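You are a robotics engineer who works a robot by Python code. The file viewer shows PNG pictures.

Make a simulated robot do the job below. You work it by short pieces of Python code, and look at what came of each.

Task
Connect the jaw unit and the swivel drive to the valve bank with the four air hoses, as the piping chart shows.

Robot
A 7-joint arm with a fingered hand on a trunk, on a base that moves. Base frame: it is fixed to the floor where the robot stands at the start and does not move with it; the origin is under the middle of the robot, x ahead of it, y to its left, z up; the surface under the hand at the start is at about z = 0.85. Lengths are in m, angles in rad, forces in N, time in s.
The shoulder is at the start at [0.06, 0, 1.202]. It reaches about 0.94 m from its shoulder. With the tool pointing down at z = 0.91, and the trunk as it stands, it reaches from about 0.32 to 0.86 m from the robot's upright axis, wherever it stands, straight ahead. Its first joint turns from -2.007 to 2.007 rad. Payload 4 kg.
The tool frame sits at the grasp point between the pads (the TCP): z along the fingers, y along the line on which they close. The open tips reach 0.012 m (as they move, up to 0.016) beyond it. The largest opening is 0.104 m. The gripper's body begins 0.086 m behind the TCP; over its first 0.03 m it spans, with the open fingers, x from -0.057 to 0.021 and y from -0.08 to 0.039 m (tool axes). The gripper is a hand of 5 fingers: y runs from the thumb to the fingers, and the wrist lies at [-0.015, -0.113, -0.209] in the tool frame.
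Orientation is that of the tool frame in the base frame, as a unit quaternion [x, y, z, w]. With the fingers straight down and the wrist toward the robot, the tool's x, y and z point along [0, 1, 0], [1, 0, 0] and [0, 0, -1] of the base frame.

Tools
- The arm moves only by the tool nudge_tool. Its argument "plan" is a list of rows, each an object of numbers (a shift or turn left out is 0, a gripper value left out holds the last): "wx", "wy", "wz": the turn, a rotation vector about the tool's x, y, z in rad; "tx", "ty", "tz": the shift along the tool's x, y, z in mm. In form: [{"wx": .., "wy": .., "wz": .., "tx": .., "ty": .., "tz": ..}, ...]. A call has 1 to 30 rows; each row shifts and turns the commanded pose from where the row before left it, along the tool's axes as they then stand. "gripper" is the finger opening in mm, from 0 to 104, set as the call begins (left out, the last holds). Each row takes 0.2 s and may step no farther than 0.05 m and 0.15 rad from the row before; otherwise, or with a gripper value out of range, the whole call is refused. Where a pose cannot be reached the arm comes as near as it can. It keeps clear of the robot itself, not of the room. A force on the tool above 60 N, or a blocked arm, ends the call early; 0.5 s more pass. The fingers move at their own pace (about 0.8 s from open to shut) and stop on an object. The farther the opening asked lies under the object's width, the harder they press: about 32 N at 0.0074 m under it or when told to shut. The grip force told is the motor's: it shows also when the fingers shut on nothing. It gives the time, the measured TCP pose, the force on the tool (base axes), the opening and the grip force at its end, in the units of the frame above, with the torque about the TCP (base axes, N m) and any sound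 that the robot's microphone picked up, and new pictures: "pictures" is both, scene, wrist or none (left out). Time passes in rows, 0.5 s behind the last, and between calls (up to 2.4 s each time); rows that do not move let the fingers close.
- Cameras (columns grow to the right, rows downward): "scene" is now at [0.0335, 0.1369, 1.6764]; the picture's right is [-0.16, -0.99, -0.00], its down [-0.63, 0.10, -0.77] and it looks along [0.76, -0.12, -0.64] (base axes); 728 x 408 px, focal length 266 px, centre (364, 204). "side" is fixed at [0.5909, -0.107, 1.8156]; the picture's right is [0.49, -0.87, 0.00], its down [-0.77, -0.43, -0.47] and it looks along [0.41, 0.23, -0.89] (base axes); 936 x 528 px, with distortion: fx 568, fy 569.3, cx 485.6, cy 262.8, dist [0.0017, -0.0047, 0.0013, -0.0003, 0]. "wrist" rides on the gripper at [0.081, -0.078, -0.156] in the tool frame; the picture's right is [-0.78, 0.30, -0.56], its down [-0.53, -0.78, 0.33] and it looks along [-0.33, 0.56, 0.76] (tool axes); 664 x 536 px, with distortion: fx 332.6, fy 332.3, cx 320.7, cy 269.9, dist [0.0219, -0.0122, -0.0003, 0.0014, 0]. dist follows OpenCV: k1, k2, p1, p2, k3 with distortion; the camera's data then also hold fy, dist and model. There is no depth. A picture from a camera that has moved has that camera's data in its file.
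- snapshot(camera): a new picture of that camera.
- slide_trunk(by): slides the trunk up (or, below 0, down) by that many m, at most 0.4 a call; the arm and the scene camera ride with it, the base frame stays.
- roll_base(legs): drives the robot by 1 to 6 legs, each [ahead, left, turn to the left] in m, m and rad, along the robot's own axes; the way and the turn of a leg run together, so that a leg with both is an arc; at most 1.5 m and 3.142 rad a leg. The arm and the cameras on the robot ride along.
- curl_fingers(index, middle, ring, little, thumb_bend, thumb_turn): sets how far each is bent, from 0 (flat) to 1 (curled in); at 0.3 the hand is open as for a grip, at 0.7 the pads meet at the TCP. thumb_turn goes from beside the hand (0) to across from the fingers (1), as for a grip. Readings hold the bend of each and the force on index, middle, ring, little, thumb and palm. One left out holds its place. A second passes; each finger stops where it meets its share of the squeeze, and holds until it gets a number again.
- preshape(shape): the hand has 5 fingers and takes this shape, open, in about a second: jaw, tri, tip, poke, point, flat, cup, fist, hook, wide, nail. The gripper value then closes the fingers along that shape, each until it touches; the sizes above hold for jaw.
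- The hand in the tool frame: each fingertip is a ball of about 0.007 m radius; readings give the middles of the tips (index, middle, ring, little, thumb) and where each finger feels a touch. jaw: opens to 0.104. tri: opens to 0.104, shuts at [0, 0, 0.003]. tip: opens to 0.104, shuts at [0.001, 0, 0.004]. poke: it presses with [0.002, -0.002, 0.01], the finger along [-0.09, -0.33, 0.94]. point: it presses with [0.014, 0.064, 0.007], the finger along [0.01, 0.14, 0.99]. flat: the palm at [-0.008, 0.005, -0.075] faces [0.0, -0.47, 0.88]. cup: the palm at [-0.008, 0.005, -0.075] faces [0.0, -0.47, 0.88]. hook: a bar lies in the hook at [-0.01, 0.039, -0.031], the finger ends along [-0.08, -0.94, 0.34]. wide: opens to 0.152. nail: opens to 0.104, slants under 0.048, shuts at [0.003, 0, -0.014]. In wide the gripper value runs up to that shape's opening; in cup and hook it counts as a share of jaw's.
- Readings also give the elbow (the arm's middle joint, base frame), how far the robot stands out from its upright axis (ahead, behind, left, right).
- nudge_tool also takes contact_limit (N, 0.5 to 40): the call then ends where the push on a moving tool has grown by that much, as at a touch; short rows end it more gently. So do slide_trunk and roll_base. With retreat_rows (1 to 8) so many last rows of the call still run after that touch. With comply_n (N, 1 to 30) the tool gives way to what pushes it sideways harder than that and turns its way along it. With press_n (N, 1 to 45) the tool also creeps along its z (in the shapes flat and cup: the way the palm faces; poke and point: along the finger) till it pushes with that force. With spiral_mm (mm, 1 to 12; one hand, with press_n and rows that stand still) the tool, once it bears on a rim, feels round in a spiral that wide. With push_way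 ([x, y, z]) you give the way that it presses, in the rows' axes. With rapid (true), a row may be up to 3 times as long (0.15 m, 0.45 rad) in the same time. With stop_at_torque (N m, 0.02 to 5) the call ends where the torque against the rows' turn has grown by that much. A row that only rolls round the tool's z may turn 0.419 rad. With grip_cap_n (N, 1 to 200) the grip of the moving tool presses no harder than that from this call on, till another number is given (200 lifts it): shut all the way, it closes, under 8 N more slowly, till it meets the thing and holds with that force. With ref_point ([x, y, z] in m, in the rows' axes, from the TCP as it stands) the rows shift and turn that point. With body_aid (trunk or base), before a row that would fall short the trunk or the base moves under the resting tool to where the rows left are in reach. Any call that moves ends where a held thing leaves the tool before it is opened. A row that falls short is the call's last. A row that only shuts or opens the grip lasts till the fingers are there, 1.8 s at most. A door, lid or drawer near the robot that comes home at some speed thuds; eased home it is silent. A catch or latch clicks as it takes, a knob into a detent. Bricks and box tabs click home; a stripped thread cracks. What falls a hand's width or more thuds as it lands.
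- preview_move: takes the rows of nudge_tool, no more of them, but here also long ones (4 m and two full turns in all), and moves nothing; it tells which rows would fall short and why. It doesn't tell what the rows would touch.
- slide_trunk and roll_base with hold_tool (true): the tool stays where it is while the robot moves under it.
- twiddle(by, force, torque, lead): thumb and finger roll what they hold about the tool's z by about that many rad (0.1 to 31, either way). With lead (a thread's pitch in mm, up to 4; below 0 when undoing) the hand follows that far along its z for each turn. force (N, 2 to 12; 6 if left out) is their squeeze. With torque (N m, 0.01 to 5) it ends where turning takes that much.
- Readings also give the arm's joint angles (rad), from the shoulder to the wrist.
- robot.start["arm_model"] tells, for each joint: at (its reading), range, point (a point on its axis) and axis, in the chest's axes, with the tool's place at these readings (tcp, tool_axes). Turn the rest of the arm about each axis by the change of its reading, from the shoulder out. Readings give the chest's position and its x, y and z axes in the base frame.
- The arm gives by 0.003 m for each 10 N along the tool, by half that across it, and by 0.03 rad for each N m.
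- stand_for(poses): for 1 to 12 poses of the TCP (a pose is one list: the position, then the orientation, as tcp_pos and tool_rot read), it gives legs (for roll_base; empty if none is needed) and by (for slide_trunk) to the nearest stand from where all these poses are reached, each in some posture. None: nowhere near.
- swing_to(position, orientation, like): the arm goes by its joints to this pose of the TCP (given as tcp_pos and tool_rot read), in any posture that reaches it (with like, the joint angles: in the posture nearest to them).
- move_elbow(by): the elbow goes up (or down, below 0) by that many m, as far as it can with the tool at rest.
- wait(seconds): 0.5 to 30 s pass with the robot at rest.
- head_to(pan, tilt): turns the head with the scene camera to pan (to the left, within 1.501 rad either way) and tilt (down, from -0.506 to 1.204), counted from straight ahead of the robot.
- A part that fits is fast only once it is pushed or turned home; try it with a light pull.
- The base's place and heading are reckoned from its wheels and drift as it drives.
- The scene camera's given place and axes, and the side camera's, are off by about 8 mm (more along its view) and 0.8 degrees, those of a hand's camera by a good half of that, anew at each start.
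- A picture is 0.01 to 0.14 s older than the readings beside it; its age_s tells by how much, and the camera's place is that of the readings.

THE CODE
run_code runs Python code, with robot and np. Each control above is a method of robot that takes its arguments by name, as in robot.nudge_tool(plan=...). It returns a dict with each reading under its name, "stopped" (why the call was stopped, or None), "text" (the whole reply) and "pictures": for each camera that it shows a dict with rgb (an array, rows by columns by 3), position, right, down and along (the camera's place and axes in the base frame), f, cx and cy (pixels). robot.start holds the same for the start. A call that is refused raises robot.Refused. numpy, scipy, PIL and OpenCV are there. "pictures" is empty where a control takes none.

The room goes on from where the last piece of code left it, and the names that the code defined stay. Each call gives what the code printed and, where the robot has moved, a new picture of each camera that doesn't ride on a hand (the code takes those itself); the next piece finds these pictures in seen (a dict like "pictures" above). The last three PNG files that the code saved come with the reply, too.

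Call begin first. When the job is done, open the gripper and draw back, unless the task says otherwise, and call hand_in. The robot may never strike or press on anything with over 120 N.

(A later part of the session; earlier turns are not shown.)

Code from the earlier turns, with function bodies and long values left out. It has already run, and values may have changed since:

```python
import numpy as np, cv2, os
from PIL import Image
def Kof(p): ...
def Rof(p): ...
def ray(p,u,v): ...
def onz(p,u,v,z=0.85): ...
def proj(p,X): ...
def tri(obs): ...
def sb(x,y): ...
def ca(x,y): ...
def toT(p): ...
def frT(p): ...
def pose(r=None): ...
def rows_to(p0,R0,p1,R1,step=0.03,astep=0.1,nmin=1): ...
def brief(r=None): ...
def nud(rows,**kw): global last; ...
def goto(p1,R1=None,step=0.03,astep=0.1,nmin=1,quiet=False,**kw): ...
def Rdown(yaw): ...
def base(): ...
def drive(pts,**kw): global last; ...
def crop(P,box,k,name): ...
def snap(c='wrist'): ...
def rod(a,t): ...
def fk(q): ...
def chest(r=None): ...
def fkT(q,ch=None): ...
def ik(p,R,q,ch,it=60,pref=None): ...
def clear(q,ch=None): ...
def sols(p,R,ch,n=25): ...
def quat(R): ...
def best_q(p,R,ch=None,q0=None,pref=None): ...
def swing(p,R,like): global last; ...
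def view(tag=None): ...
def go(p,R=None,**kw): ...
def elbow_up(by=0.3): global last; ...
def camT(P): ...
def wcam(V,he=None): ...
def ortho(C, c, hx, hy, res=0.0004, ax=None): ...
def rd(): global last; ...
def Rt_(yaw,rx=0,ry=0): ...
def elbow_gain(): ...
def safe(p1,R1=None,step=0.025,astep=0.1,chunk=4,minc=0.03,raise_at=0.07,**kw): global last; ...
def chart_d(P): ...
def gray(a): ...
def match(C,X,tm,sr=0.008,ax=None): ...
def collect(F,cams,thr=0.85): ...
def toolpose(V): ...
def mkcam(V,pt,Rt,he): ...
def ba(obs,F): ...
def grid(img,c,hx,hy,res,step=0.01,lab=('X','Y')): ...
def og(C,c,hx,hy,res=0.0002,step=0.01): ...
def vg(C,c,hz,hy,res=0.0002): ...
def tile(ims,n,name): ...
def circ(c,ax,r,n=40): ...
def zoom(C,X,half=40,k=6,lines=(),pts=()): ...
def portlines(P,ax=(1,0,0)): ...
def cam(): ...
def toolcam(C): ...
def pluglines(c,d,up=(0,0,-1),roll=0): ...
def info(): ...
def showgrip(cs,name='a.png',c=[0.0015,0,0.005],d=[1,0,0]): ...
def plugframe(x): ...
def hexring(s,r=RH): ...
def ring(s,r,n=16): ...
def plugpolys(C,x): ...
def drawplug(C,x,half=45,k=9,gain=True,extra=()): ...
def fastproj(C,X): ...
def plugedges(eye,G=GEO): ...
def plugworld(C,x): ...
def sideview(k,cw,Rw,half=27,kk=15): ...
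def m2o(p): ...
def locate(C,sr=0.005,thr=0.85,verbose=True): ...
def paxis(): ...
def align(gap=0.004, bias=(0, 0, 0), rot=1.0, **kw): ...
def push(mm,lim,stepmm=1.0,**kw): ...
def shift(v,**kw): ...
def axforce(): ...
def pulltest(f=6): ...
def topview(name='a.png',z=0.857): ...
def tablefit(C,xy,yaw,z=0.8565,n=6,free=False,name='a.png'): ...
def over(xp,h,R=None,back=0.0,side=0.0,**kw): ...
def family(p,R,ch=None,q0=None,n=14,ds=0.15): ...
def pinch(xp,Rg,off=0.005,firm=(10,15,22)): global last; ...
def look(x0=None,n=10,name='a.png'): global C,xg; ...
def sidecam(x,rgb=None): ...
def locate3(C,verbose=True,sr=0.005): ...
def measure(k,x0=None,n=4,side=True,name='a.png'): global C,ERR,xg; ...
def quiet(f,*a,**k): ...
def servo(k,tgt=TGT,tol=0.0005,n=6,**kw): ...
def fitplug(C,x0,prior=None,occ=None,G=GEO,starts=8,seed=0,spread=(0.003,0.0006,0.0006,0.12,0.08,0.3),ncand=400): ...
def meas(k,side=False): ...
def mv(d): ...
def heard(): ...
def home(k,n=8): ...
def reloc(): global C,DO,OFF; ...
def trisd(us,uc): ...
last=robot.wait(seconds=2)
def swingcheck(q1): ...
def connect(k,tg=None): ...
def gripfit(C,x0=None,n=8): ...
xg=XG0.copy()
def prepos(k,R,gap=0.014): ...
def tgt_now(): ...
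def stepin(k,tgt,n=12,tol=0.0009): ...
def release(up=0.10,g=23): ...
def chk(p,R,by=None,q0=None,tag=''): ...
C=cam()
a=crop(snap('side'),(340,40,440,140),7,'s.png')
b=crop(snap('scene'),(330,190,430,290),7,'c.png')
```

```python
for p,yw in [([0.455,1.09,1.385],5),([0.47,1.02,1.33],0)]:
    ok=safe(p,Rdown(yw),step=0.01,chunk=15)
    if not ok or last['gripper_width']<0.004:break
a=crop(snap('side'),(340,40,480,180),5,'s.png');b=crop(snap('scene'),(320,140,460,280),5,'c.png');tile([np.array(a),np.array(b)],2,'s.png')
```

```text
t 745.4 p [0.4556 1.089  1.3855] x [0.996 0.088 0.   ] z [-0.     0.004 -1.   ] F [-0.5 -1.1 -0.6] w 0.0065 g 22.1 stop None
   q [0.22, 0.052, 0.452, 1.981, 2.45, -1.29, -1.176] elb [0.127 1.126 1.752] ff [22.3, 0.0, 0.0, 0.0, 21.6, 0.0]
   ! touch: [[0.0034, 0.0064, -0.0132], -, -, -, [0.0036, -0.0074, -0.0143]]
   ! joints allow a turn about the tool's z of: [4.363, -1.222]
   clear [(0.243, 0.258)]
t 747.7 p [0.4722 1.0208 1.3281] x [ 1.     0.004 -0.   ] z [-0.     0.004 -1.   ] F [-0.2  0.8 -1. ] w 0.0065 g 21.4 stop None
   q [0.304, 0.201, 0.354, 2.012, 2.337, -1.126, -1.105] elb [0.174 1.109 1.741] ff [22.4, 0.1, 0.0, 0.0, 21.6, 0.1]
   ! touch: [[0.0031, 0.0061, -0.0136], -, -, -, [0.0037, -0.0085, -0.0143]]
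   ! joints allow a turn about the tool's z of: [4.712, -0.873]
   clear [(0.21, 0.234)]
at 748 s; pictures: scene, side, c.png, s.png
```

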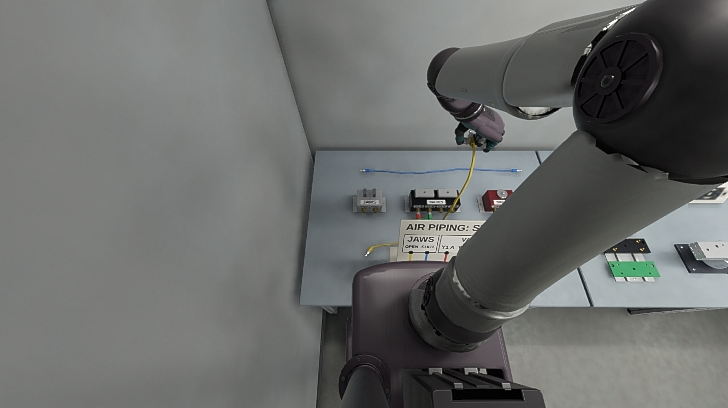

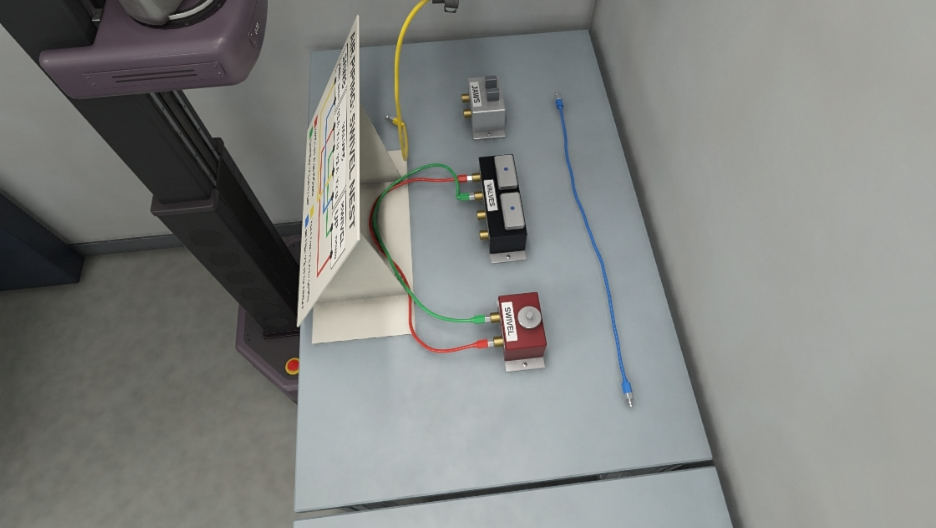

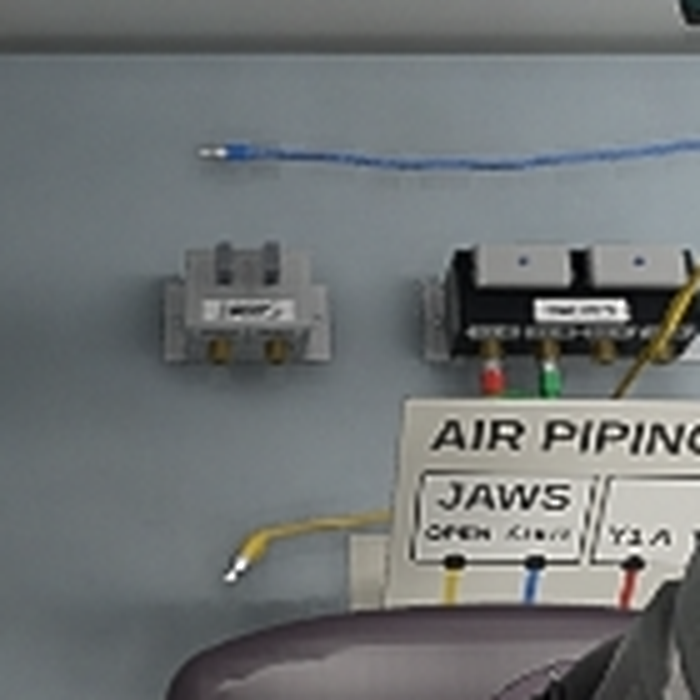

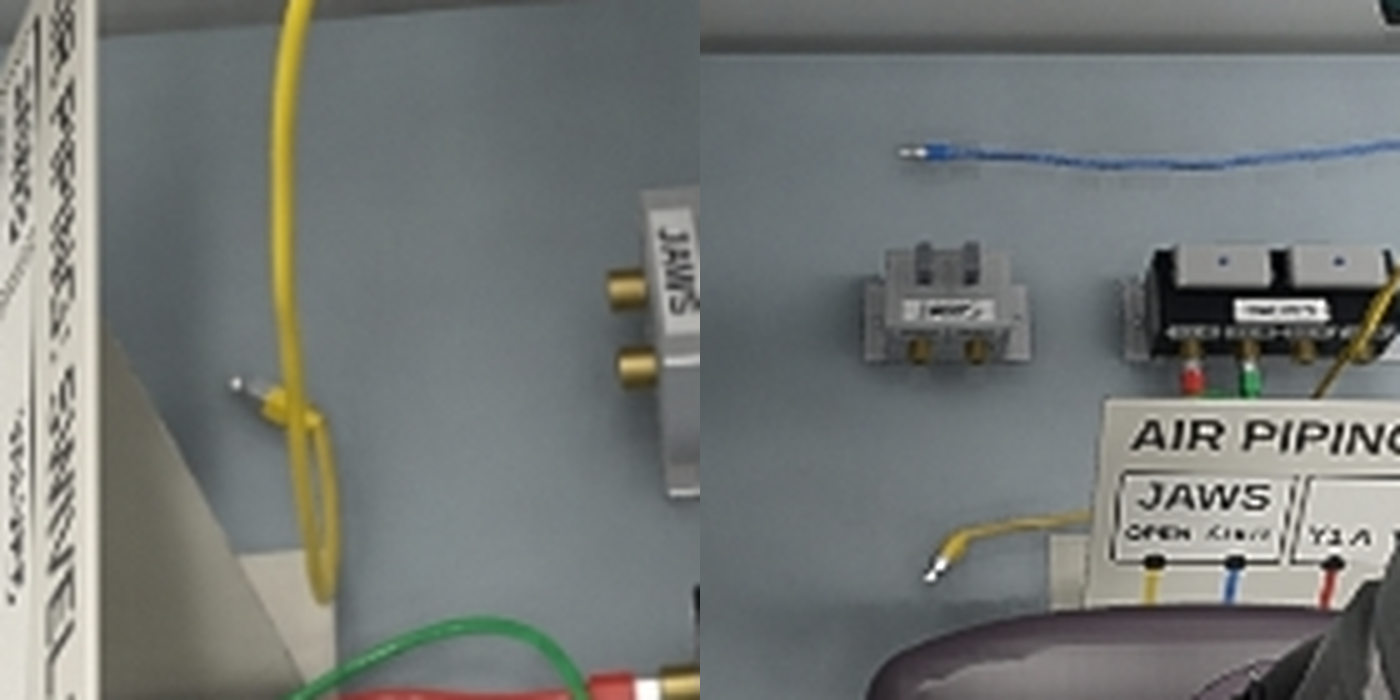

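```python
q=None
for p,R in [([0.47,1.15,1.47],Rt_(5,5)),([0.47,1.27,1.56],Rt_(5,12)),([0.47,1.44,1.55],Rt_(0,25)),([0.47,1.44,1.495],Rt_(0,25)),([0.47,1.44,1.495],Rt_(0,30))]:
    q=chk(p,R,q0=q)
for x,y,yw in[(0.42,1.36,90),(0.42,1.32,90),(0.42,1.28,90),(0.45,1.25,90),(0.42,1.36,120),(0.42,1.36,140),(0.42,1.36,50)]:
    q=chk([x,y,0.85],Rdown(yw),q0=[-0.8,1.5,0,1.7,0.8,-0.7,0.1],tag='pick%d'%yw)
```

```text
[0.47 1.15 1.47] e 0.0000 q [ 0.21  0.04  0.55  1.72  2.58 -1.55 -1.26] clear (0.243, 0.242) elb [0.12 1.13 1.75] wr [0.45 1.24 1.69]
 [0.47 1.27 1.56] e 0.0000 q [-0.29  0.15  0.3   1.31  2.7  -1.88 -1.16] clear (0.243, 0.179) elb [0.16 1.15 1.75] wr [0.45 1.34 1.79]
 [0.47 1.44 1.55] e 0.0001 q [-0.51  0.4   0.4   1.01  2.84 -1.91 -0.76] clear (0.243, 0.061) elb [0.23 1.2  1.72] wr [0.45 1.45 1.79]
 [0.47  1.44  1.495] e 0.0001 q [-0.45  0.39  0.46  1.19  2.83 -1.75 -0.72] clear (0.243, 0.061) elb [0.23 1.19 1.73] wr [0.45 1.45 1.73]
 [0.47  1.44  1.495] e 0.0002 q [-0.26  0.38  0.67  1.25  2.83 -1.68 -0.69] clear (0.243, 0.081) elb [0.23 1.16 1.73] wr [0.45 1.43 1.73]
pick90 [0.42 1.36 0.85] e 0.0000 q [-0.83  1.56  0.    1.74  0.69 -0.77  0.17] clear (0.123, 0.085) elb [0.35 1.39 1.4 ] wr [0.31 1.34 1.06]
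pick90 [0.42 1.32 0.85] e 0.0000 q [-0.73  1.58 -0.    1.8   0.56 -0.84  0.22] clear (0.085, 0.125) elb [0.37 1.36 1.4 ] wr [0.31 1.3  1.06]
pick90 [0.42 1.28 0.85] e 0.0000 q [-0.61  1.6  -0.    1.86  0.44 -0.92  0.23] clear (0.049, 0.165) elb [0.4  1.33 1.39] wr [0.31 1.26 1.06]
pick90 [0.45 1.25 0.85] e 0.0000 q [-0.44  1.59 -0.    1.83  0.32 -0.91  0.15] clear (0.033, 0.195) elb [0.42 1.28 1.4 ] wr [0.34 1.23 1.06]
pick120 [0.42 1.36 0.85] e 0.0000 q [-0.64  1.57 -0.    1.79  0.08 -0.86  0.04] clear (0.079, 0.142) elb [0.39 1.34 1.4 ] wr [0.33 1.29 1.06]
pick140 [0.42 1.36 0.85] e 0.0000 q [-0.5   1.57 -0.    1.76 -0.31 -0.82 -0.09] clear (0.059, 0.155) elb [0.42 1.3  1.4 ] wr [0.36 1.26 1.06]
pick50 [0.42 1.36 0.85] e 0.0001 q [-0.93  1.55  0.01  1.55  1.67 -0.65 -0.06] clear (0.188, 0.048) elb [0.32 1.41 1.41] wr [0.32 1.42 1.06]
at 748 s; pictures: none, as the robot has not moved
```

```python
for R in [Rt_(20,20),Rt_(30,20),Rt_(25,15,-15)]:
    q=chk([0.47,1.425,1.50],R,q0=last['joint angles'])
for p,R in [([0.48,1.10,1.42],Rt_(5,0)),([0.48,1.20,1.49],Rt_(10,4)),([0.48,1.27,1.53],Rt_(15,8)),([0.48,1.33,1.55],Rt_(18,12))]:
    ok=safe(p,R,step=0.012,chunk=15)
    if not ok or last['gripper_width']<0.004:break
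```

```text
[0.47  1.425 1.5  ] e 0.0000 q [-0.74  0.34  0.05  1.22  2.85 -1.7  -1.16] clear (0.243, 0.058) elb [0.19 1.21 1.73] wr [0.44 1.45 1.74]
 [0.47  1.425 1.5  ] e 0.0000 q [-0.73  0.32  0.05  1.25  2.84 -1.64 -1.33] clear (0.243, 0.045) elb [0.19 1.2  1.73] wr [0.44 1.45 1.74]
 [0.47  1.425 1.5  ] e 0.0188 q [-0.59  0.55  0.34  0.97  2.69 -1.98 -1.27] clear (0.243, 0.012) elb [0.26 1.23 1.7 ] wr [0.49 1.49 1.73]
t 750.5 p [0.4775 1.1011 1.4217] x [ 0.997  0.082 -0.002] z [-0.002 -0.001 -1.   ] F [-0.8  0.2 -0.4] w 0.0065 g 21.9 stop None
   q [0.192, 0.087, 0.457, 1.84, 2.457, -1.407, -1.213] elb [0.137 1.124 1.75 ] ff [22.6, 0.1, 0.0, 0.0, 21.6, 0.0]
   ! touch: [[0.0038, 0.0061, -0.0146], -, -, -, [0.0034, -0.0091, -0.0142]]
   ! joints allow a turn about the tool's z of: [4.363, -1.222]
   clear [(0.243, 0.234)]
t 753.6 p [0.4821 1.2012 1.4912] x [0.985 0.17  0.003] z [-0.009  0.067 -0.998] F [ 0.2 -0.2 -0.5] w 0.0065 g 22.1 stop None
   q [0.059, 0.105, 0.562, 1.599, 2.539, -1.646, -1.232] elb [0.142 1.127 1.751] ff [22.5, 0.1, 0.0, 0.0, 20.8, 0.0]
   ! touch: [[0.0027, 0.0047, -0.0143], -, -, -, [0.0025, -0.0081, -0.0144]]
   ! joints allow a turn about the tool's z of: [0.698, -1.047]
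   clear [(0.243, 0.219)]
t 755.5 p [0.4788 1.2679 1.5292] x [0.965 0.261 0.003] z [-0.034  0.137 -0.99 ] F [-0.   0.5 -0.1] w 0.0069 g 21.9 stop None
   q [-0.033, 0.162, 0.63, 1.422, 2.571, -1.766, -1.237] elb [0.162 1.131 1.746] ff [22.4, 0.1, 0.1, 0.0, 21.0, 0.0]
   ! touch: [[0.0029, 0.0055, -0.0142], -, -, -, [0.0021, -0.0084, -0.0152]]
   ! joints allow a turn about the tool's z of: [0.349, -0.873]
   clear [(0.243, 0.169)]
t 757.3 p [0.4807 1.3301 1.5496] x [0.949 0.314 0.001] z [-0.064  0.195 -0.979] F [ 0.2 -0.6 -0.6] w 0.0069 g 21.9 stop None
   q [-0.145, 0.265, 0.682, 1.248, 2.566, -1.866, -1.189] elb [0.197 1.143 1.739] ff [22.7, 0.0, 0.0, 0.1, 21.1, 0.0]
   ! touch: [[0.0031, 0.0045, -0.0136], -, -, -, [0.0027, -0.0071, -0.0154]]
   ! joints allow a turn about the tool's z of: [0.175, -0.873]
   clear [(0.243, 0.124)]
at 757 s; pictures: scene, side
```

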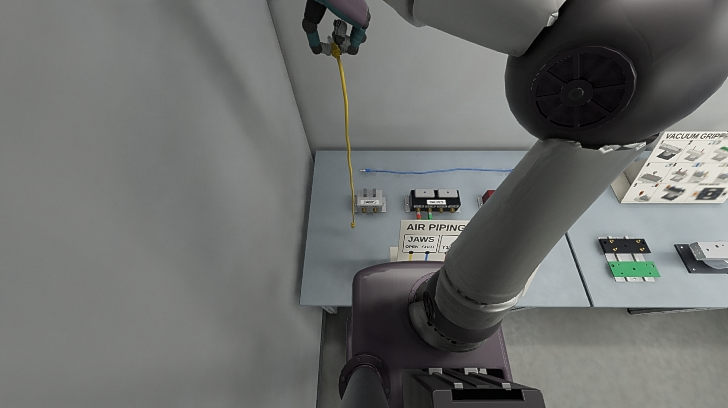

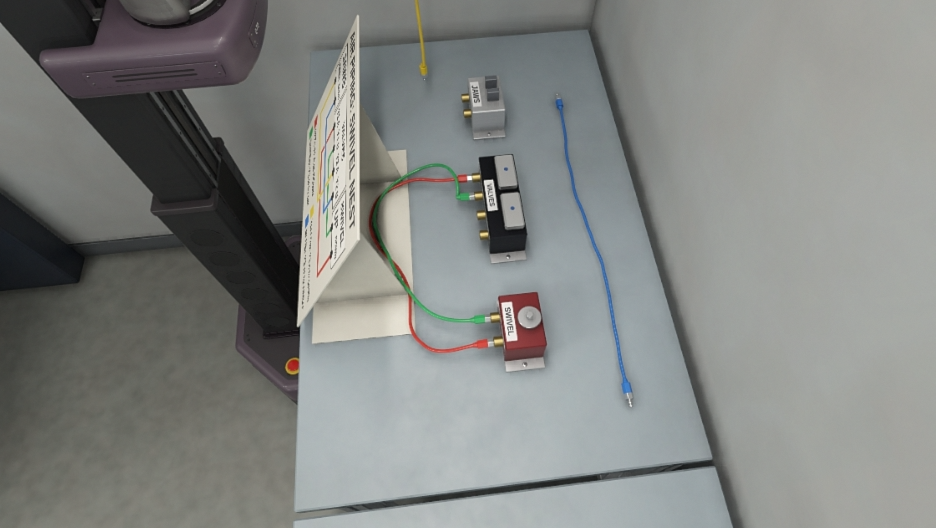

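```python
def two(box1=(340,30,500,190),box2=(300,140,460,300),k=4,name='s.png'):
    a=crop(snap('side'),box1,k,name);b=crop(snap('scene'),box2,k,name);tile([np.array(a),np.array(b)],2,name)
for p,R in [([0.50,1.43,1.525],Rt_(15,21))]:
    ok=safe(p,R,step=0.008,chunk=8,minc=0.035)
robot.wait(seconds=2);rd()
if ok:
  for p,R in [([0.50,1.43,1.497],Rt_(15,21)),([0.49,1.37,1.487],Rt_(15,17)),([0.475,1.30,1.472],Rt_(12,12)),([0.46,1.23,1.445],Rt_(10,8))]:
    ok=safe(p,R,step=0.008,chunk=15,minc=0.035)
    if not ok or last['gripper_width']<0.004:break
two()
```

```text
t 763.7 p [0.4984 1.4279 1.5251] x [0.964 0.267 0.006] z [-0.088  0.341 -0.936] F [ 0.2  0.2 -0.9] w 0.0069 g 21.6 stop None
   q [-0.312, 0.478, 0.714, 1.045, 2.59, -1.874, -0.976] elb [0.263 1.181 1.711] ff [22.0, 0.0, 0.1, 0.0, 21.0, 0.0]
   ! touch: [[0.0042, 0.0045, -0.0145], -, -, -, [0.0032, -0.0076, -0.0157]]
   ! joints allow a turn about the tool's z of: [0.175, -1.222]
   clear [(0.243, 0.091), (0.243, 0.059)]
t 767.6 p [0.501  1.4314 1.4962] x [ 0.967  0.255 -0.002] z [-0.094  0.35  -0.932] F [ 0.3  0.3 -0.4] w 0.0071 g 21.9 stop None
   q [-0.293, 0.49, 0.717, 1.117, 2.604, -1.805, -0.944] elb [0.264 1.174 1.71 ] ff [21.3, 0.0, 0.1, 0.0, 20.6, 0.0]
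   ! touch: [[0.004, 0.0066, -0.0132], -, -, -, [0.0024, -0.0077, -0.0148]]
   ! joints allow a turn about the tool's z of: [0.349, -2.443]
   clear [(0.243, 0.058)]
t 769.8 p [0.4876 1.3703 1.4871] x [ 0.967  0.256 -0.004] z [-0.077  0.278 -0.957] F [ 0.3 -0.2 -0.2] w 0.0071 g 22.4 stop None
   q [-0.169, 0.363, 0.712, 1.311, 2.615, -1.747, -1.007] elb [0.228 1.148 1.728] ff [21.3, 0.0, 0.1, 0.1, 20.7, 0.1]
   ! touch: [[0.0043, 0.0064, -0.0135], -, -, -, [0.0029, -0.0077, -0.0146]]
   ! joints allow a turn about the tool's z of: [0.524, -0.873]
   clear [(0.243, 0.1)]
t 772.3 p [0.4777 1.3004 1.4732] x [ 0.977  0.211 -0.001] z [-0.046  0.209 -0.977] F [0.1 0.6 0.1] w 0.0069 g 21.8 stop None
   q [-0.038, 0.223, 0.677, 1.506, 2.625, -1.67, -1.07] elb [0.185 1.132 1.743] ff [20.6, 0.0, 0.0, 0.0, 20.2, 0.0]
   ! touch: [[0.0035, 0.0053, -0.0147], -, -, -, [0.0033, -0.0082, -0.0146]]
   ! joints allow a turn about the tool's z of: [0.698, -1.047]
   clear [(0.242, 0.153)]
t 774.8 p [0.4597 1.228  1.4458] x [0.985 0.171 0.002] z [-0.02   0.131 -0.991] F [-0.4  0.1 -0.3] w 0.0069 g 21.8 stop None
   q [0.065, 0.096, 0.618, 1.728, 2.611, -1.546, -1.122] elb [0.136 1.129 1.75 ] ff [20.6, 0.0, 0.1, 0.0, 20.3, 0.0]
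   ! touch: [[0.0036, 0.0058, -0.0132], -, -, -, [0.0038, -0.0077, -0.0148]]
   ! joints allow a turn about the tool's z of: [1.047, -1.396]
   clear [(0.242, 0.205)]
at 775 s; pictures: scene, side, s.png
```

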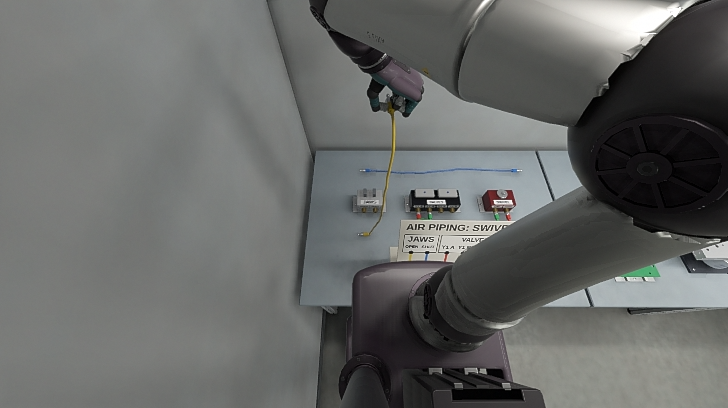

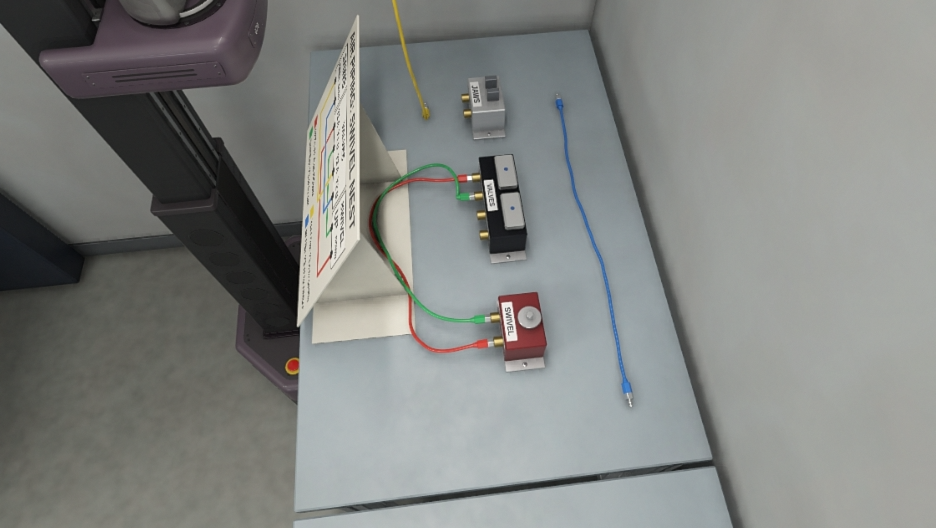

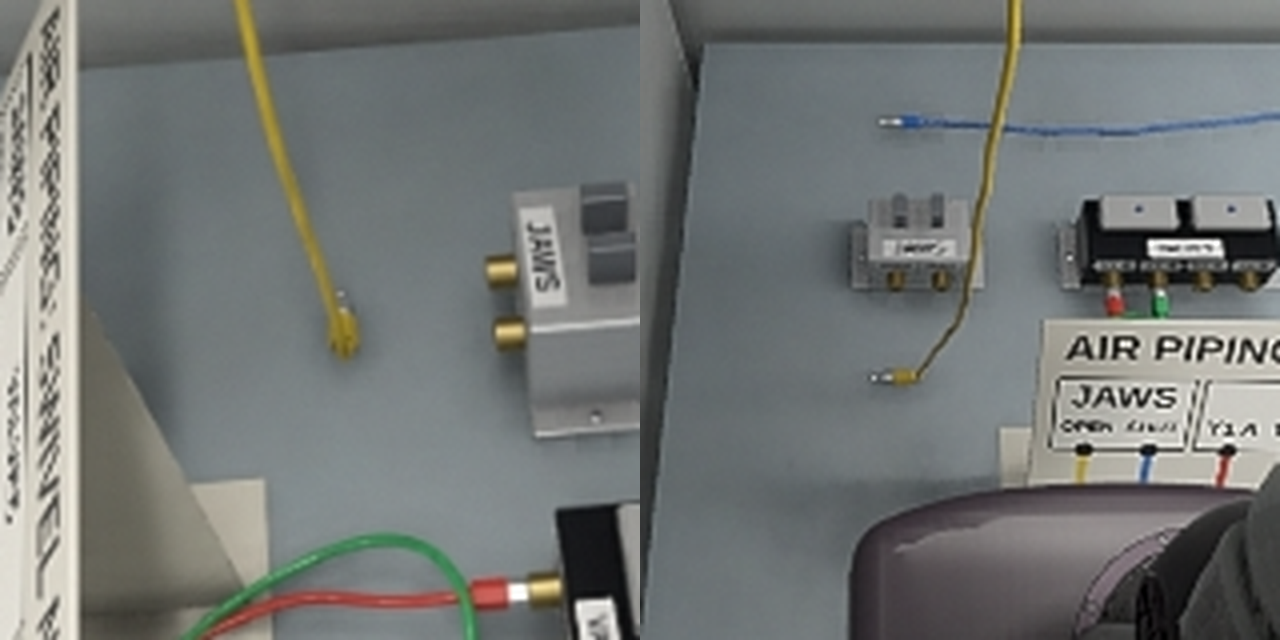

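```python
for p,R in [([0.47,1.25,1.52],Rt_(12,10)),([0.48,1.33,1.53],Rt_(15,15)),([0.495,1.435,1.52],Rt_(15,21))]:
    ok=safe(p,R,step=0.008,chunk=15,minc=0.035)
    if not ok:break
robot.wait(seconds=2);rd()
if ok:
  for p,R in [([0.495,1.435,1.497],Rt_(15,21)),([0.49,1.385,1.487],Rt_(15,18)),([0.485,1.355,1.468],Rt_(14,16)),([0.478,1.33,1.44],Rt_(12,14))]:
    ok=safe(p,R,step=0.008,chunk=15,minc=0.035)
    if not ok or last['gripper_width']<0.004:break
two()
```

```text
t 777.3 p [0.4699 1.2512 1.5193] x [0.978 0.21  0.002] z [-0.035  0.174 -0.984] F [-0.8  0.7 -0.4] w 0.0065 g 22.3 stop None
   q [0.042, 0.11, 0.632, 1.491, 2.637, -1.724, -1.232] elb [0.147 1.126 1.751] ff [20.8, 0.0, 0.0, 0.0, 20.4, 0.0]
   ! touch: [[0.0041, 0.006, -0.0144], -, -, -, [0.0023, -0.0077, -0.0146]]
   ! joints allow a turn about the tool's z of: [0.524, -1.396]
   clear [(0.242, 0.192)]
t 780.1 p [0.4788 1.3297 1.5284] x [ 0.965  0.261 -0.003] z [-0.07   0.248 -0.966] F [ 0.9 -0.  -0.3] w 0.0065 g 22.5 stop None
   q [-0.096, 0.262, 0.698, 1.307, 2.63, -1.808, -1.126] elb [0.196 1.14  1.739] ff [20.9, 0.0, 0.0, 0.0, 20.3, 0.1]
   ! touch: [[0.0053, 0.006, -0.0139], -, -, -, [0.0024, -0.0075, -0.0156]]
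   ! joints allow a turn about the tool's z of: [0.349, -0.873]
   clear [(0.242, 0.133)]
t 783.7 p [0.498  1.4352 1.5208] x [0.965 0.262 0.   ] z [-0.093  0.342 -0.935] F [-0.1 -0.8 -1.2] w 0.0064 g 22.2 stop None
   q [-0.323, 0.501, 0.731, 1.031, 2.578, -1.883, -0.955] elb [0.268 1.181 1.708] ff [21.6, 0.1, 0.1, 0.1, 21.1, 0.1]
   ! touch: [[0.0026, 0.0056, -0.0133], -, -, -, [0.0018, -0.0073, -0.0148]]
   ! joints allow a turn about the tool's z of: [0.175, -2.443]
   clear [(0.242, 0.051)]
t 787.6 p [0.4954 1.4363 1.4964] x [0.967 0.253 0.   ] z [-0.091  0.349 -0.933] F [ 0.3  0.6 -0.9] w 0.0064 g 22.0 stop None
   q [-0.293, 0.487, 0.737, 1.127, 2.601, -1.805, -0.918] elb [0.262 1.174 1.712] ff [22.0, 0.0, 0.0, 0.1, 21.1, 0.0]
   ! touch: [[0.0034, 0.0045, -0.0142], -, -, -, [0.0022, -0.0083, -0.0144]]
   ! joints allow a turn about the tool's z of: [0.349, -2.443]
   clear [(0.242, 0.054)]
t 789.5 p [0.4899 1.3841 1.4889] x [0.966 0.258 0.001] z [-0.079  0.3   -0.951] F [-0.3  0.2 -0.4] w 0.0064 g 21.9 stop None
   q [-0.178, 0.386, 0.737, 1.283, 2.611, -1.751, -0.984] elb [0.237 1.152 1.727] ff [22.0, 0.0, 0.0, 0.0, 21.1, 0.1]
   ! touch: [[0.003, 0.0061, -0.0141], -, -, -, [0.0017, -0.0085, -0.0154]]
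   ! joints allow a turn about the tool's z of: [0.524, -1.047]
   clear [(0.242, 0.093)]
t 791.1 p [0.4839 1.354  1.4657] x [ 0.971  0.24  -0.003] z [-0.07  0.27 -0.96] F [ 0.5  0.4 -0.7] w 0.0065 g 22.0 stop None
   q [-0.117, 0.333, 0.726, 1.41, 2.618, -1.684, -0.993] elb [0.218 1.139 1.731] ff [21.9, 0.1, 0.0, 0.0, 20.7, 0.0]
   ! touch: [[0.0028, 0.0045, -0.0143], -, -, -, [0.0032, -0.008, -0.0151]]
   ! joints allow a turn about the tool's z of: [0.698, -1.047]
   clear [(0.242, 0.113)]
t 792.6 p [0.4788 1.3309 1.4416] x [0.977 0.212 0.002] z [-0.048  0.23  -0.972] F [-0.2 -0.3 -0.8] w 0.0065 g 22.4 stop None
   q [-0.086, 0.3, 0.71, 1.525, 2.609, -1.618, -0.96] elb [0.21  1.139 1.732] ff [21.7, 0.1, 0.0, 0.1, 20.6, 0.0]
   ! touch: [[0.0031, 0.0047, -0.0147], -, -, -, [0.0035, -0.008, -0.0152]]
   ! joints allow a turn about the tool's z of: [0.873, -1.047]
   clear [(0.242, 0.127)]
at 793 s; pictures: scene, side, s.png
```

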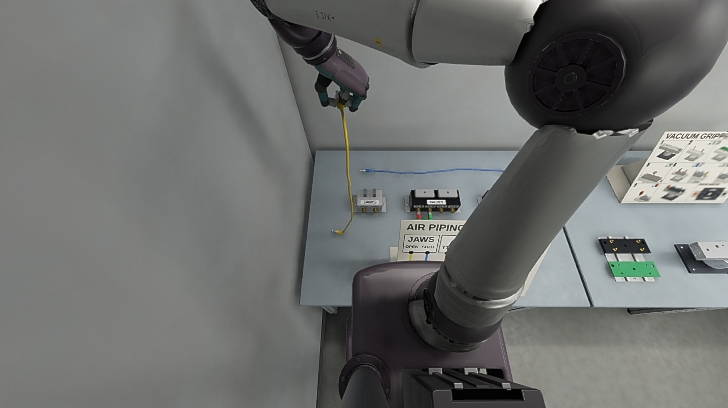

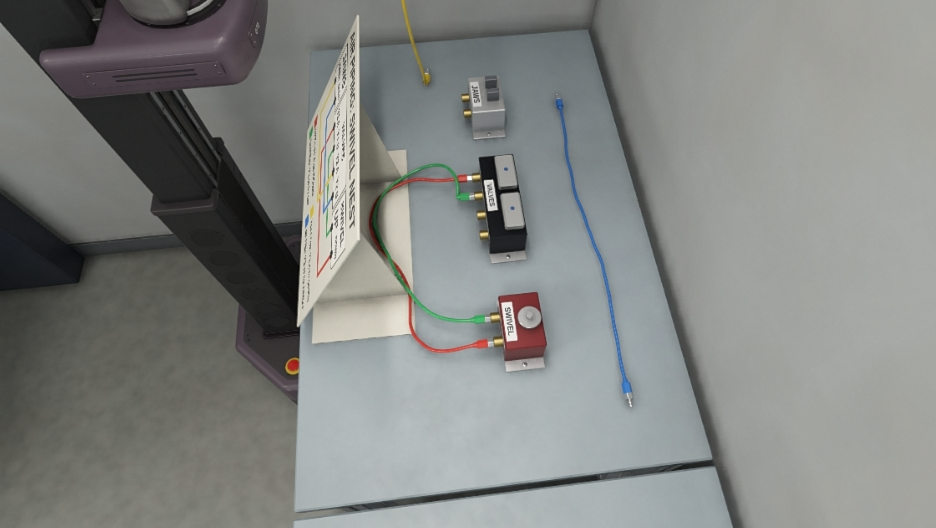

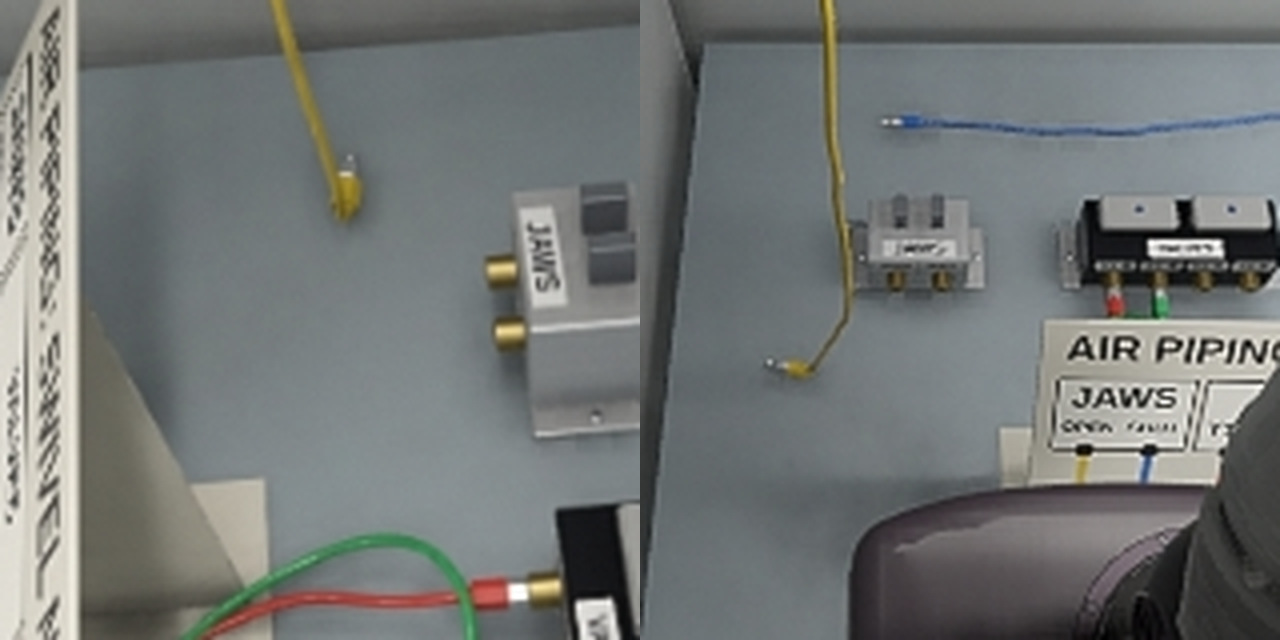

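```python
for p,R in [([0.47,1.26,1.40],Rt_(10,10)),([0.465,1.165,1.33],Rt_(5,6)),([0.465,1.07,1.245],Rt_(0,6)),([0.475,0.99,1.15],Rt_(0,10))]:
    ok=safe(p,R,step=0.012,chunk=6,minc=0.035)
    if not ok or last['gripper_width']<0.004:break
two((340,30,540,270),(300,100,500,340),3)
```

```text
t 795.3 p [0.4704 1.2584 1.3997] x [ 0.985  0.175 -0.004] z [-0.034  0.167 -0.985] F [ 0.5  0.1 -1. ] w 0.0065 g 21.4 stop None
   q [0.028, 0.213, 0.66, 1.745, 2.587, -1.475, -0.995] elb [0.179 1.128 1.744] ff [21.5, 0.0, 0.0, 0.0, 20.6, 0.1]
   ! touch: [[0.0036, 0.0045, -0.0135], -, -, -, [0.0027, -0.008, -0.0143]]
   ! joints allow a turn about the tool's z of: [4.189, -1.047]
   clear [(0.242, 0.154), (0.242, 0.183)]
t 798.5 p [0.4636 1.1652 1.331 ] x [ 0.996  0.087 -0.002] z [-0.012  0.11  -0.994] F [ 0.6 -0.4 -0.5] w 0.0065 g 22.1 stop None
   q [0.141, 0.209, 0.56, 1.976, 2.489, -1.255, -0.953] elb [0.18  1.12  1.742] ff [21.5, 0.0, 0.1, 0.1, 20.6, 0.0]
   ! touch: [[0.0032, 0.005, -0.0144], -, -, -, [0.0032, -0.0074, -0.0161]]
   ! joints allow a turn about the tool's z of: [4.363, -1.047]
   clear [(0.239, 0.222), (0.206, 0.25)]
t 802.0 p [0.466  1.0702 1.2459] x [1.    0.001 0.006] z [ 0.005  0.099 -0.995] F [ 0.   0.9 -0.4] w 0.0065 g 22.0 stop None
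   q [0.258, 0.365, 0.41, 2.094, 2.285, -0.99, -0.857] elb [0.228 1.098 1.725] ff [21.4, 0.1, 0.0, 0.0, 20.5, 0.0]
   ! touch: [[0.0027, 0.0049, -0.0131], -, -, -, [0.0034, -0.0082, -0.0148]]
   ! joints allow a turn about the tool's z of: [4.538, -1.047]
   clear [(0.17, 0.246), (0.141, 0.241)]
t 806.2 p [0.4765 0.9918 1.1505] x [ 1.    -0.004  0.005] z [ 0.005  0.179 -0.984] F [ 0.4 -0.7  0.1] w 0.0068 g 22.1 stop None
   q [0.389, 0.621, 0.255, 2.066, 2.047, -0.693, -0.813] elb [0.293 1.052 1.687] ff [21.5, 0.0, 0.1, 0.0, 20.8, 0.0]
   ! touch: [[0.0029, 0.0051, -0.0145], -, -, -, [0.0024, -0.0077, -0.0156]]
   ! joints allow a turn about the tool's z of: [4.887, -0.524]
   clear [(0.115, 0.236), (0.103, 0.231)]
at 806 s; pictures: scene, side, s.png
```

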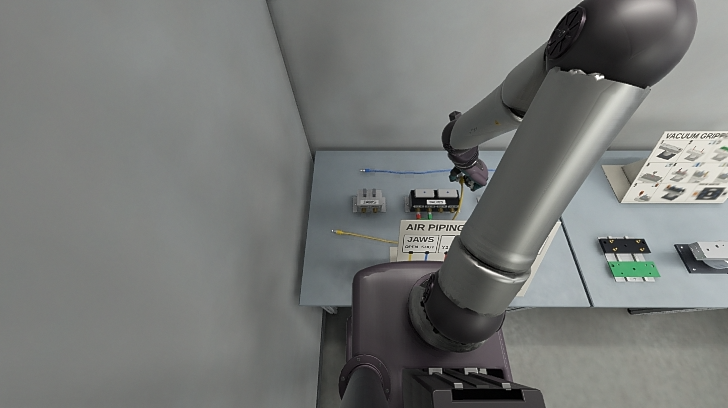

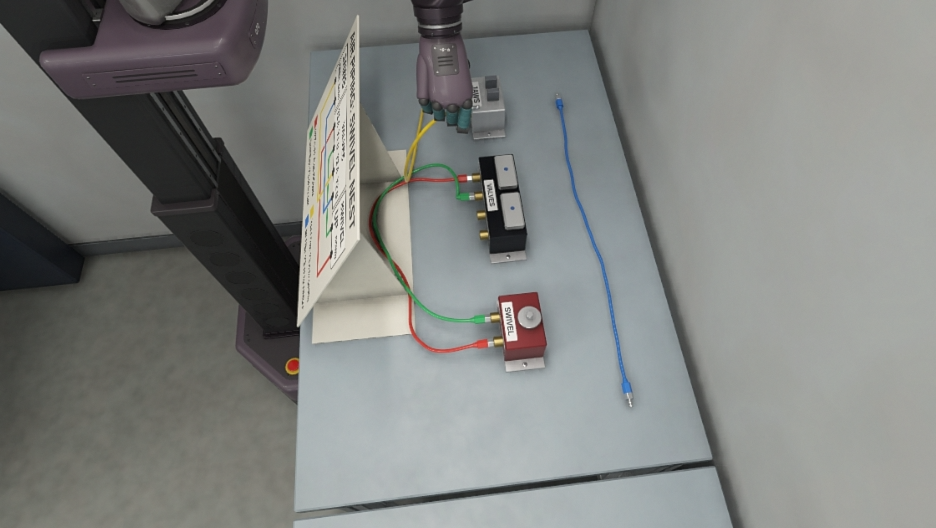

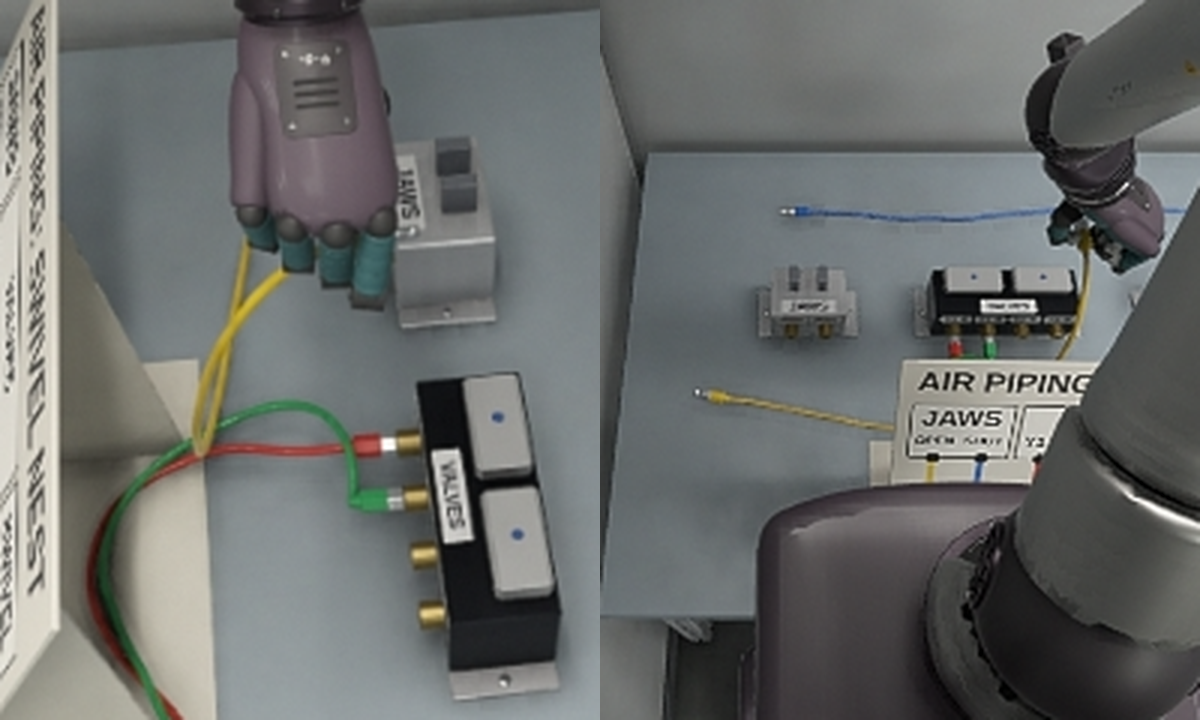

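```python
for p,R in [([0.475,0.94,1.06],Rt_(0,15)),([0.465,0.93,0.99],Rt_(0,18)),([0.455,0.96,0.94],Rt_(0,18))]:
    ok=safe(p,R,step=0.012,chunk=4,minc=0.035)
    if not ok or last['gripper_width']<0.004:break
look(xg)
two((340,30,540,270),(300,100,500,340),3)
```

```text
t 809.8 p [0.4736 0.9393 1.0596] x [1.    0.004 0.006] z [ 0.005  0.261 -0.965] F [ 0.   0.  -0.1] w 0.0068 g 22.6 stop None
   q [0.476, 0.881, 0.133, 1.958, 1.847, -0.468, -0.756] elb [0.346 1.007 1.624] ff [21.5, 0.0, 0.1, 0.1, 20.7, 0.0]
   ! touch: [[0.0025, 0.0048, -0.0145], -, -, -, [0.0035, -0.0083, -0.015]]
   ! joints allow a turn about the tool's z of: [5.061, -0.175]
   clear [(0.099, 0.231), (0.096, 0.23), (0.091, 0.233)]
t 812.3 p [0.4674 0.9326 0.9904] x [ 1.     0.002 -0.002] z [-0.003  0.305 -0.952] F [-0.6 -0.4  0.1] w 0.0068 g 21.9 stop None
   q [0.449, 1.068, 0.042, 1.873, 1.717, -0.342, -0.623] elb [0.381 0.995 1.567] ff [21.5, 0.0, 0.0, 0.0, 20.7, 0.0]
   ! touch: [[0.0032, 0.0051, -0.0135], -, -, -, [0.0031, -0.0071, -0.0151]]
   ! joints allow a turn about the tool's z of: [5.061, 0.0]
   clear [(0.083, 0.238), (0.079, 0.238)]
t 814.5 p [0.4543 0.9614 0.9403] x [ 1.    -0.005 -0.003] z [-0.001  0.305 -0.952] F [ 0.2 -0.3 -0.1] w 0.0068 g 22.0 stop None
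   q [0.328, 1.211, -0.024, 1.854, 1.45, -0.295, -0.229] elb [0.417 1.022 1.525] ff [21.3, 0.1, 0.0, 0.1, 20.8, 0.0]
   ! touch: [[0.0035, 0.0049, -0.0143], -, -, -, [0.0025, -0.0074, -0.0152]]
   ! joints allow a turn about the tool's z of: [0.0, 0.0]
   clear [(0.07, 0.245), (0.063, 0.251)]
  fit -116.7 [  6.8  -1.7 -14.2] [-3.3  7.4 35.1] tip [ 32.6  -3.2 -17.5]
  fit -116.7 [  6.8  -1.7 -14.2] [-3.2  7.4 35.1] tip [ 32.6  -3.2 -17.5]
  fit -116.7 [  6.8  -1.7 -14.1] [-3.2  7.3 35.1] tip [ 32.5  -3.2 -17.5]
at 815 s; pictures: scene, side, a.png, s.png
```

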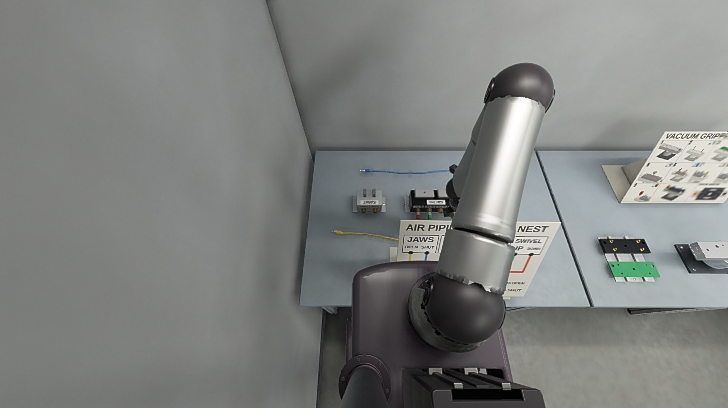

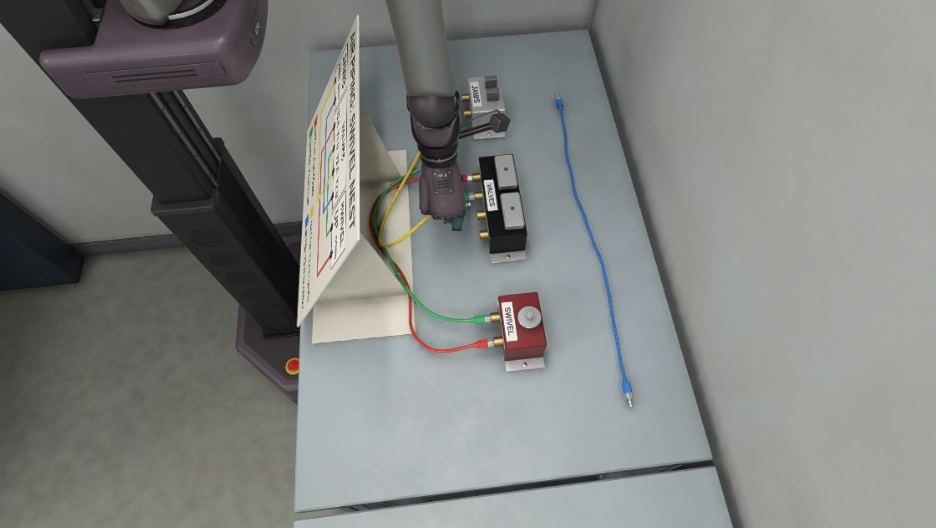

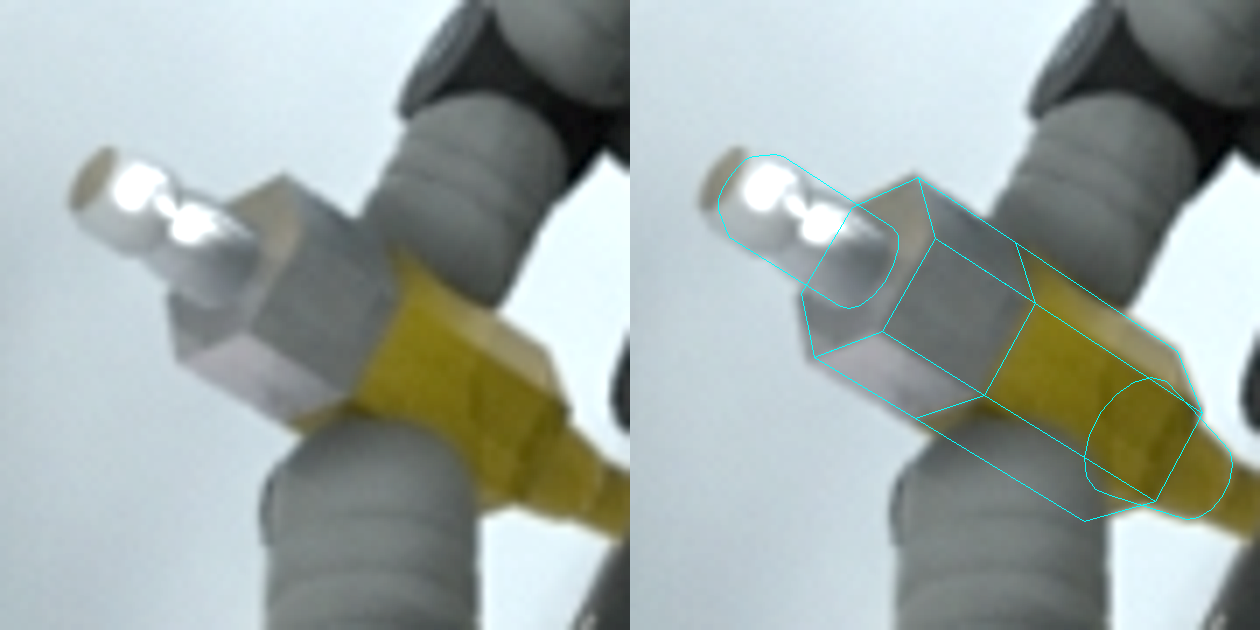

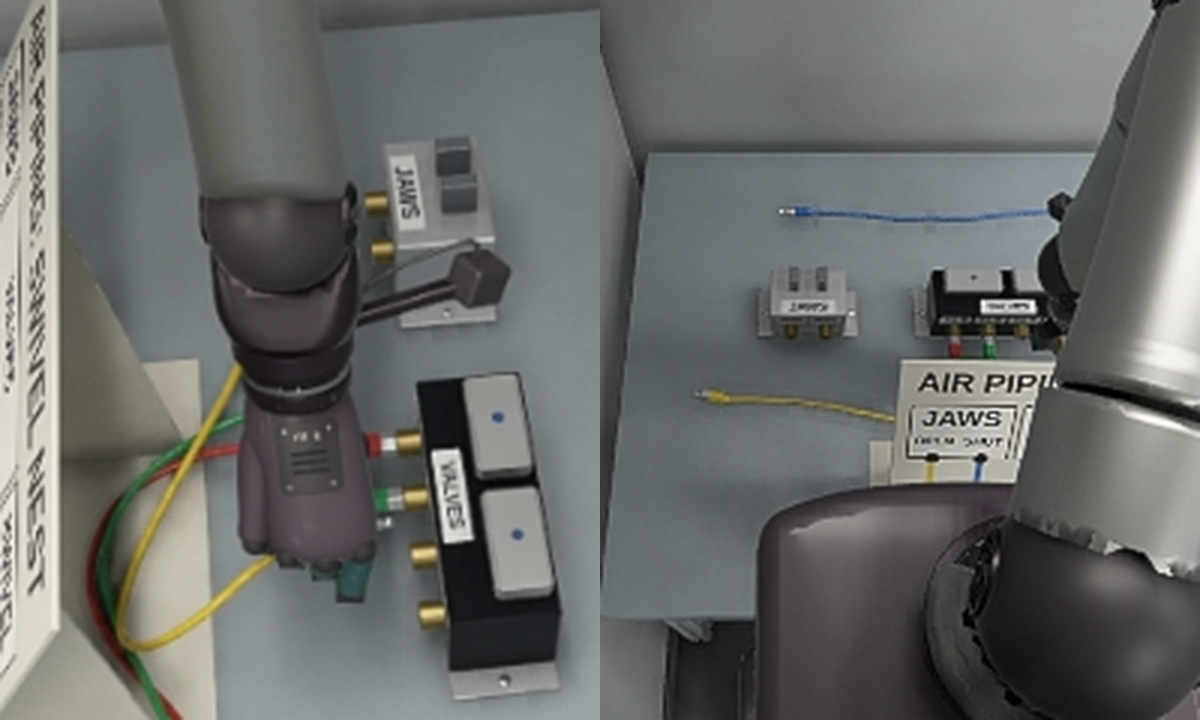

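```python
R=Rt_(0,18);pp=prepos('Y2A',R);print(pp)
p0,R0=pose();print(robot.preview_move(plan=rows_to(p0,R0,pp,R,0.01)+[dict(tx=10)]*3)['text'])
goto(pp+[0,0,0.012],R,step=0.008,contact_limit=5)
if not last['stopped']: goto(pp,R,step=0.006,contact_limit=5)
print(clear(last['joint angles']))
measure('Y2A');Image.fromarray(C['rgb']).save('w.png')
```

```text
[0.4546 0.9807 0.8674]
every row is in reach
fingertips at the last pose, as now bent (base frame): [[1.071, 0.171, 0.878], [1.061, 0.18, 0.923], [1.051, 0.193, 0.93], [1.044, 0.203, 0.936], [1.087, 0.185, 0.886]]
t 818.0 p [0.4575 0.9787 0.8809] x [ 1.    -0.004 -0.   ] z [ 0.001  0.313 -0.95 ] F [-0.9 -0.1  0.4] w 0.0068 g 22.4 stop None
   q [0.314, 1.388, 0.01, 1.733, 1.312, -0.332, -0.059] elb [0.436 1.021 1.464] ff [21.4, 0.0, 0.1, 0.1, 20.8, 0.1]
   ! touch: [[0.0029, 0.0058, -0.0141], -, -, -, [0.0032, -0.0078, -0.0145]]
   ! joints allow a turn about the tool's z of: [0.0, 0.0]
t 819.2 p [0.4538 0.9815 0.8662] x [ 1.     0.005 -0.001] z [-0.002  0.312 -0.95 ] F [-0.2 -0.4 -0.5] w 0.0068 g 21.7 stop None
   q [0.319, 1.428, 0.019, 1.712, 1.258, -0.346, -0.019] elb [0.434 1.018 1.449] ff [21.3, 0.0, 0.0, 0.1, 20.9, 0.0]
   ! touch: [[0.0035, 0.0045, -0.0141], -, -, -, [0.0028, -0.0085, -0.0154]]
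   ! joints allow a turn about the tool's z of: [0.0, 0.0]
(0.063, 0.252)
  fit -122.3 [  6.9  -2.1 -14.5] [-3.9  7.1 36.1] tip [ 32.7  -3.9 -17.7]
  fit -122.3 [  6.9  -2.1 -14.4] [-3.8  7.  36.1] tip [ 32.6  -3.8 -17.5]
  fit -122.3 [  6.9  -2.1 -14.4] [-3.8  7.  36.1] tip [ 32.6  -3.8 -17.6]
  locate3 [-0.3 -0.  -0.4] sd [0.1 0.1 0.1] n 56 3 edge 0.21 rms 0.87
  tip-port mm [-14.5   2.3  -1.1] yaw,pitch deg [2.3 7.9]
at 820 s; pictures: scene, side, a.png, w.png
```

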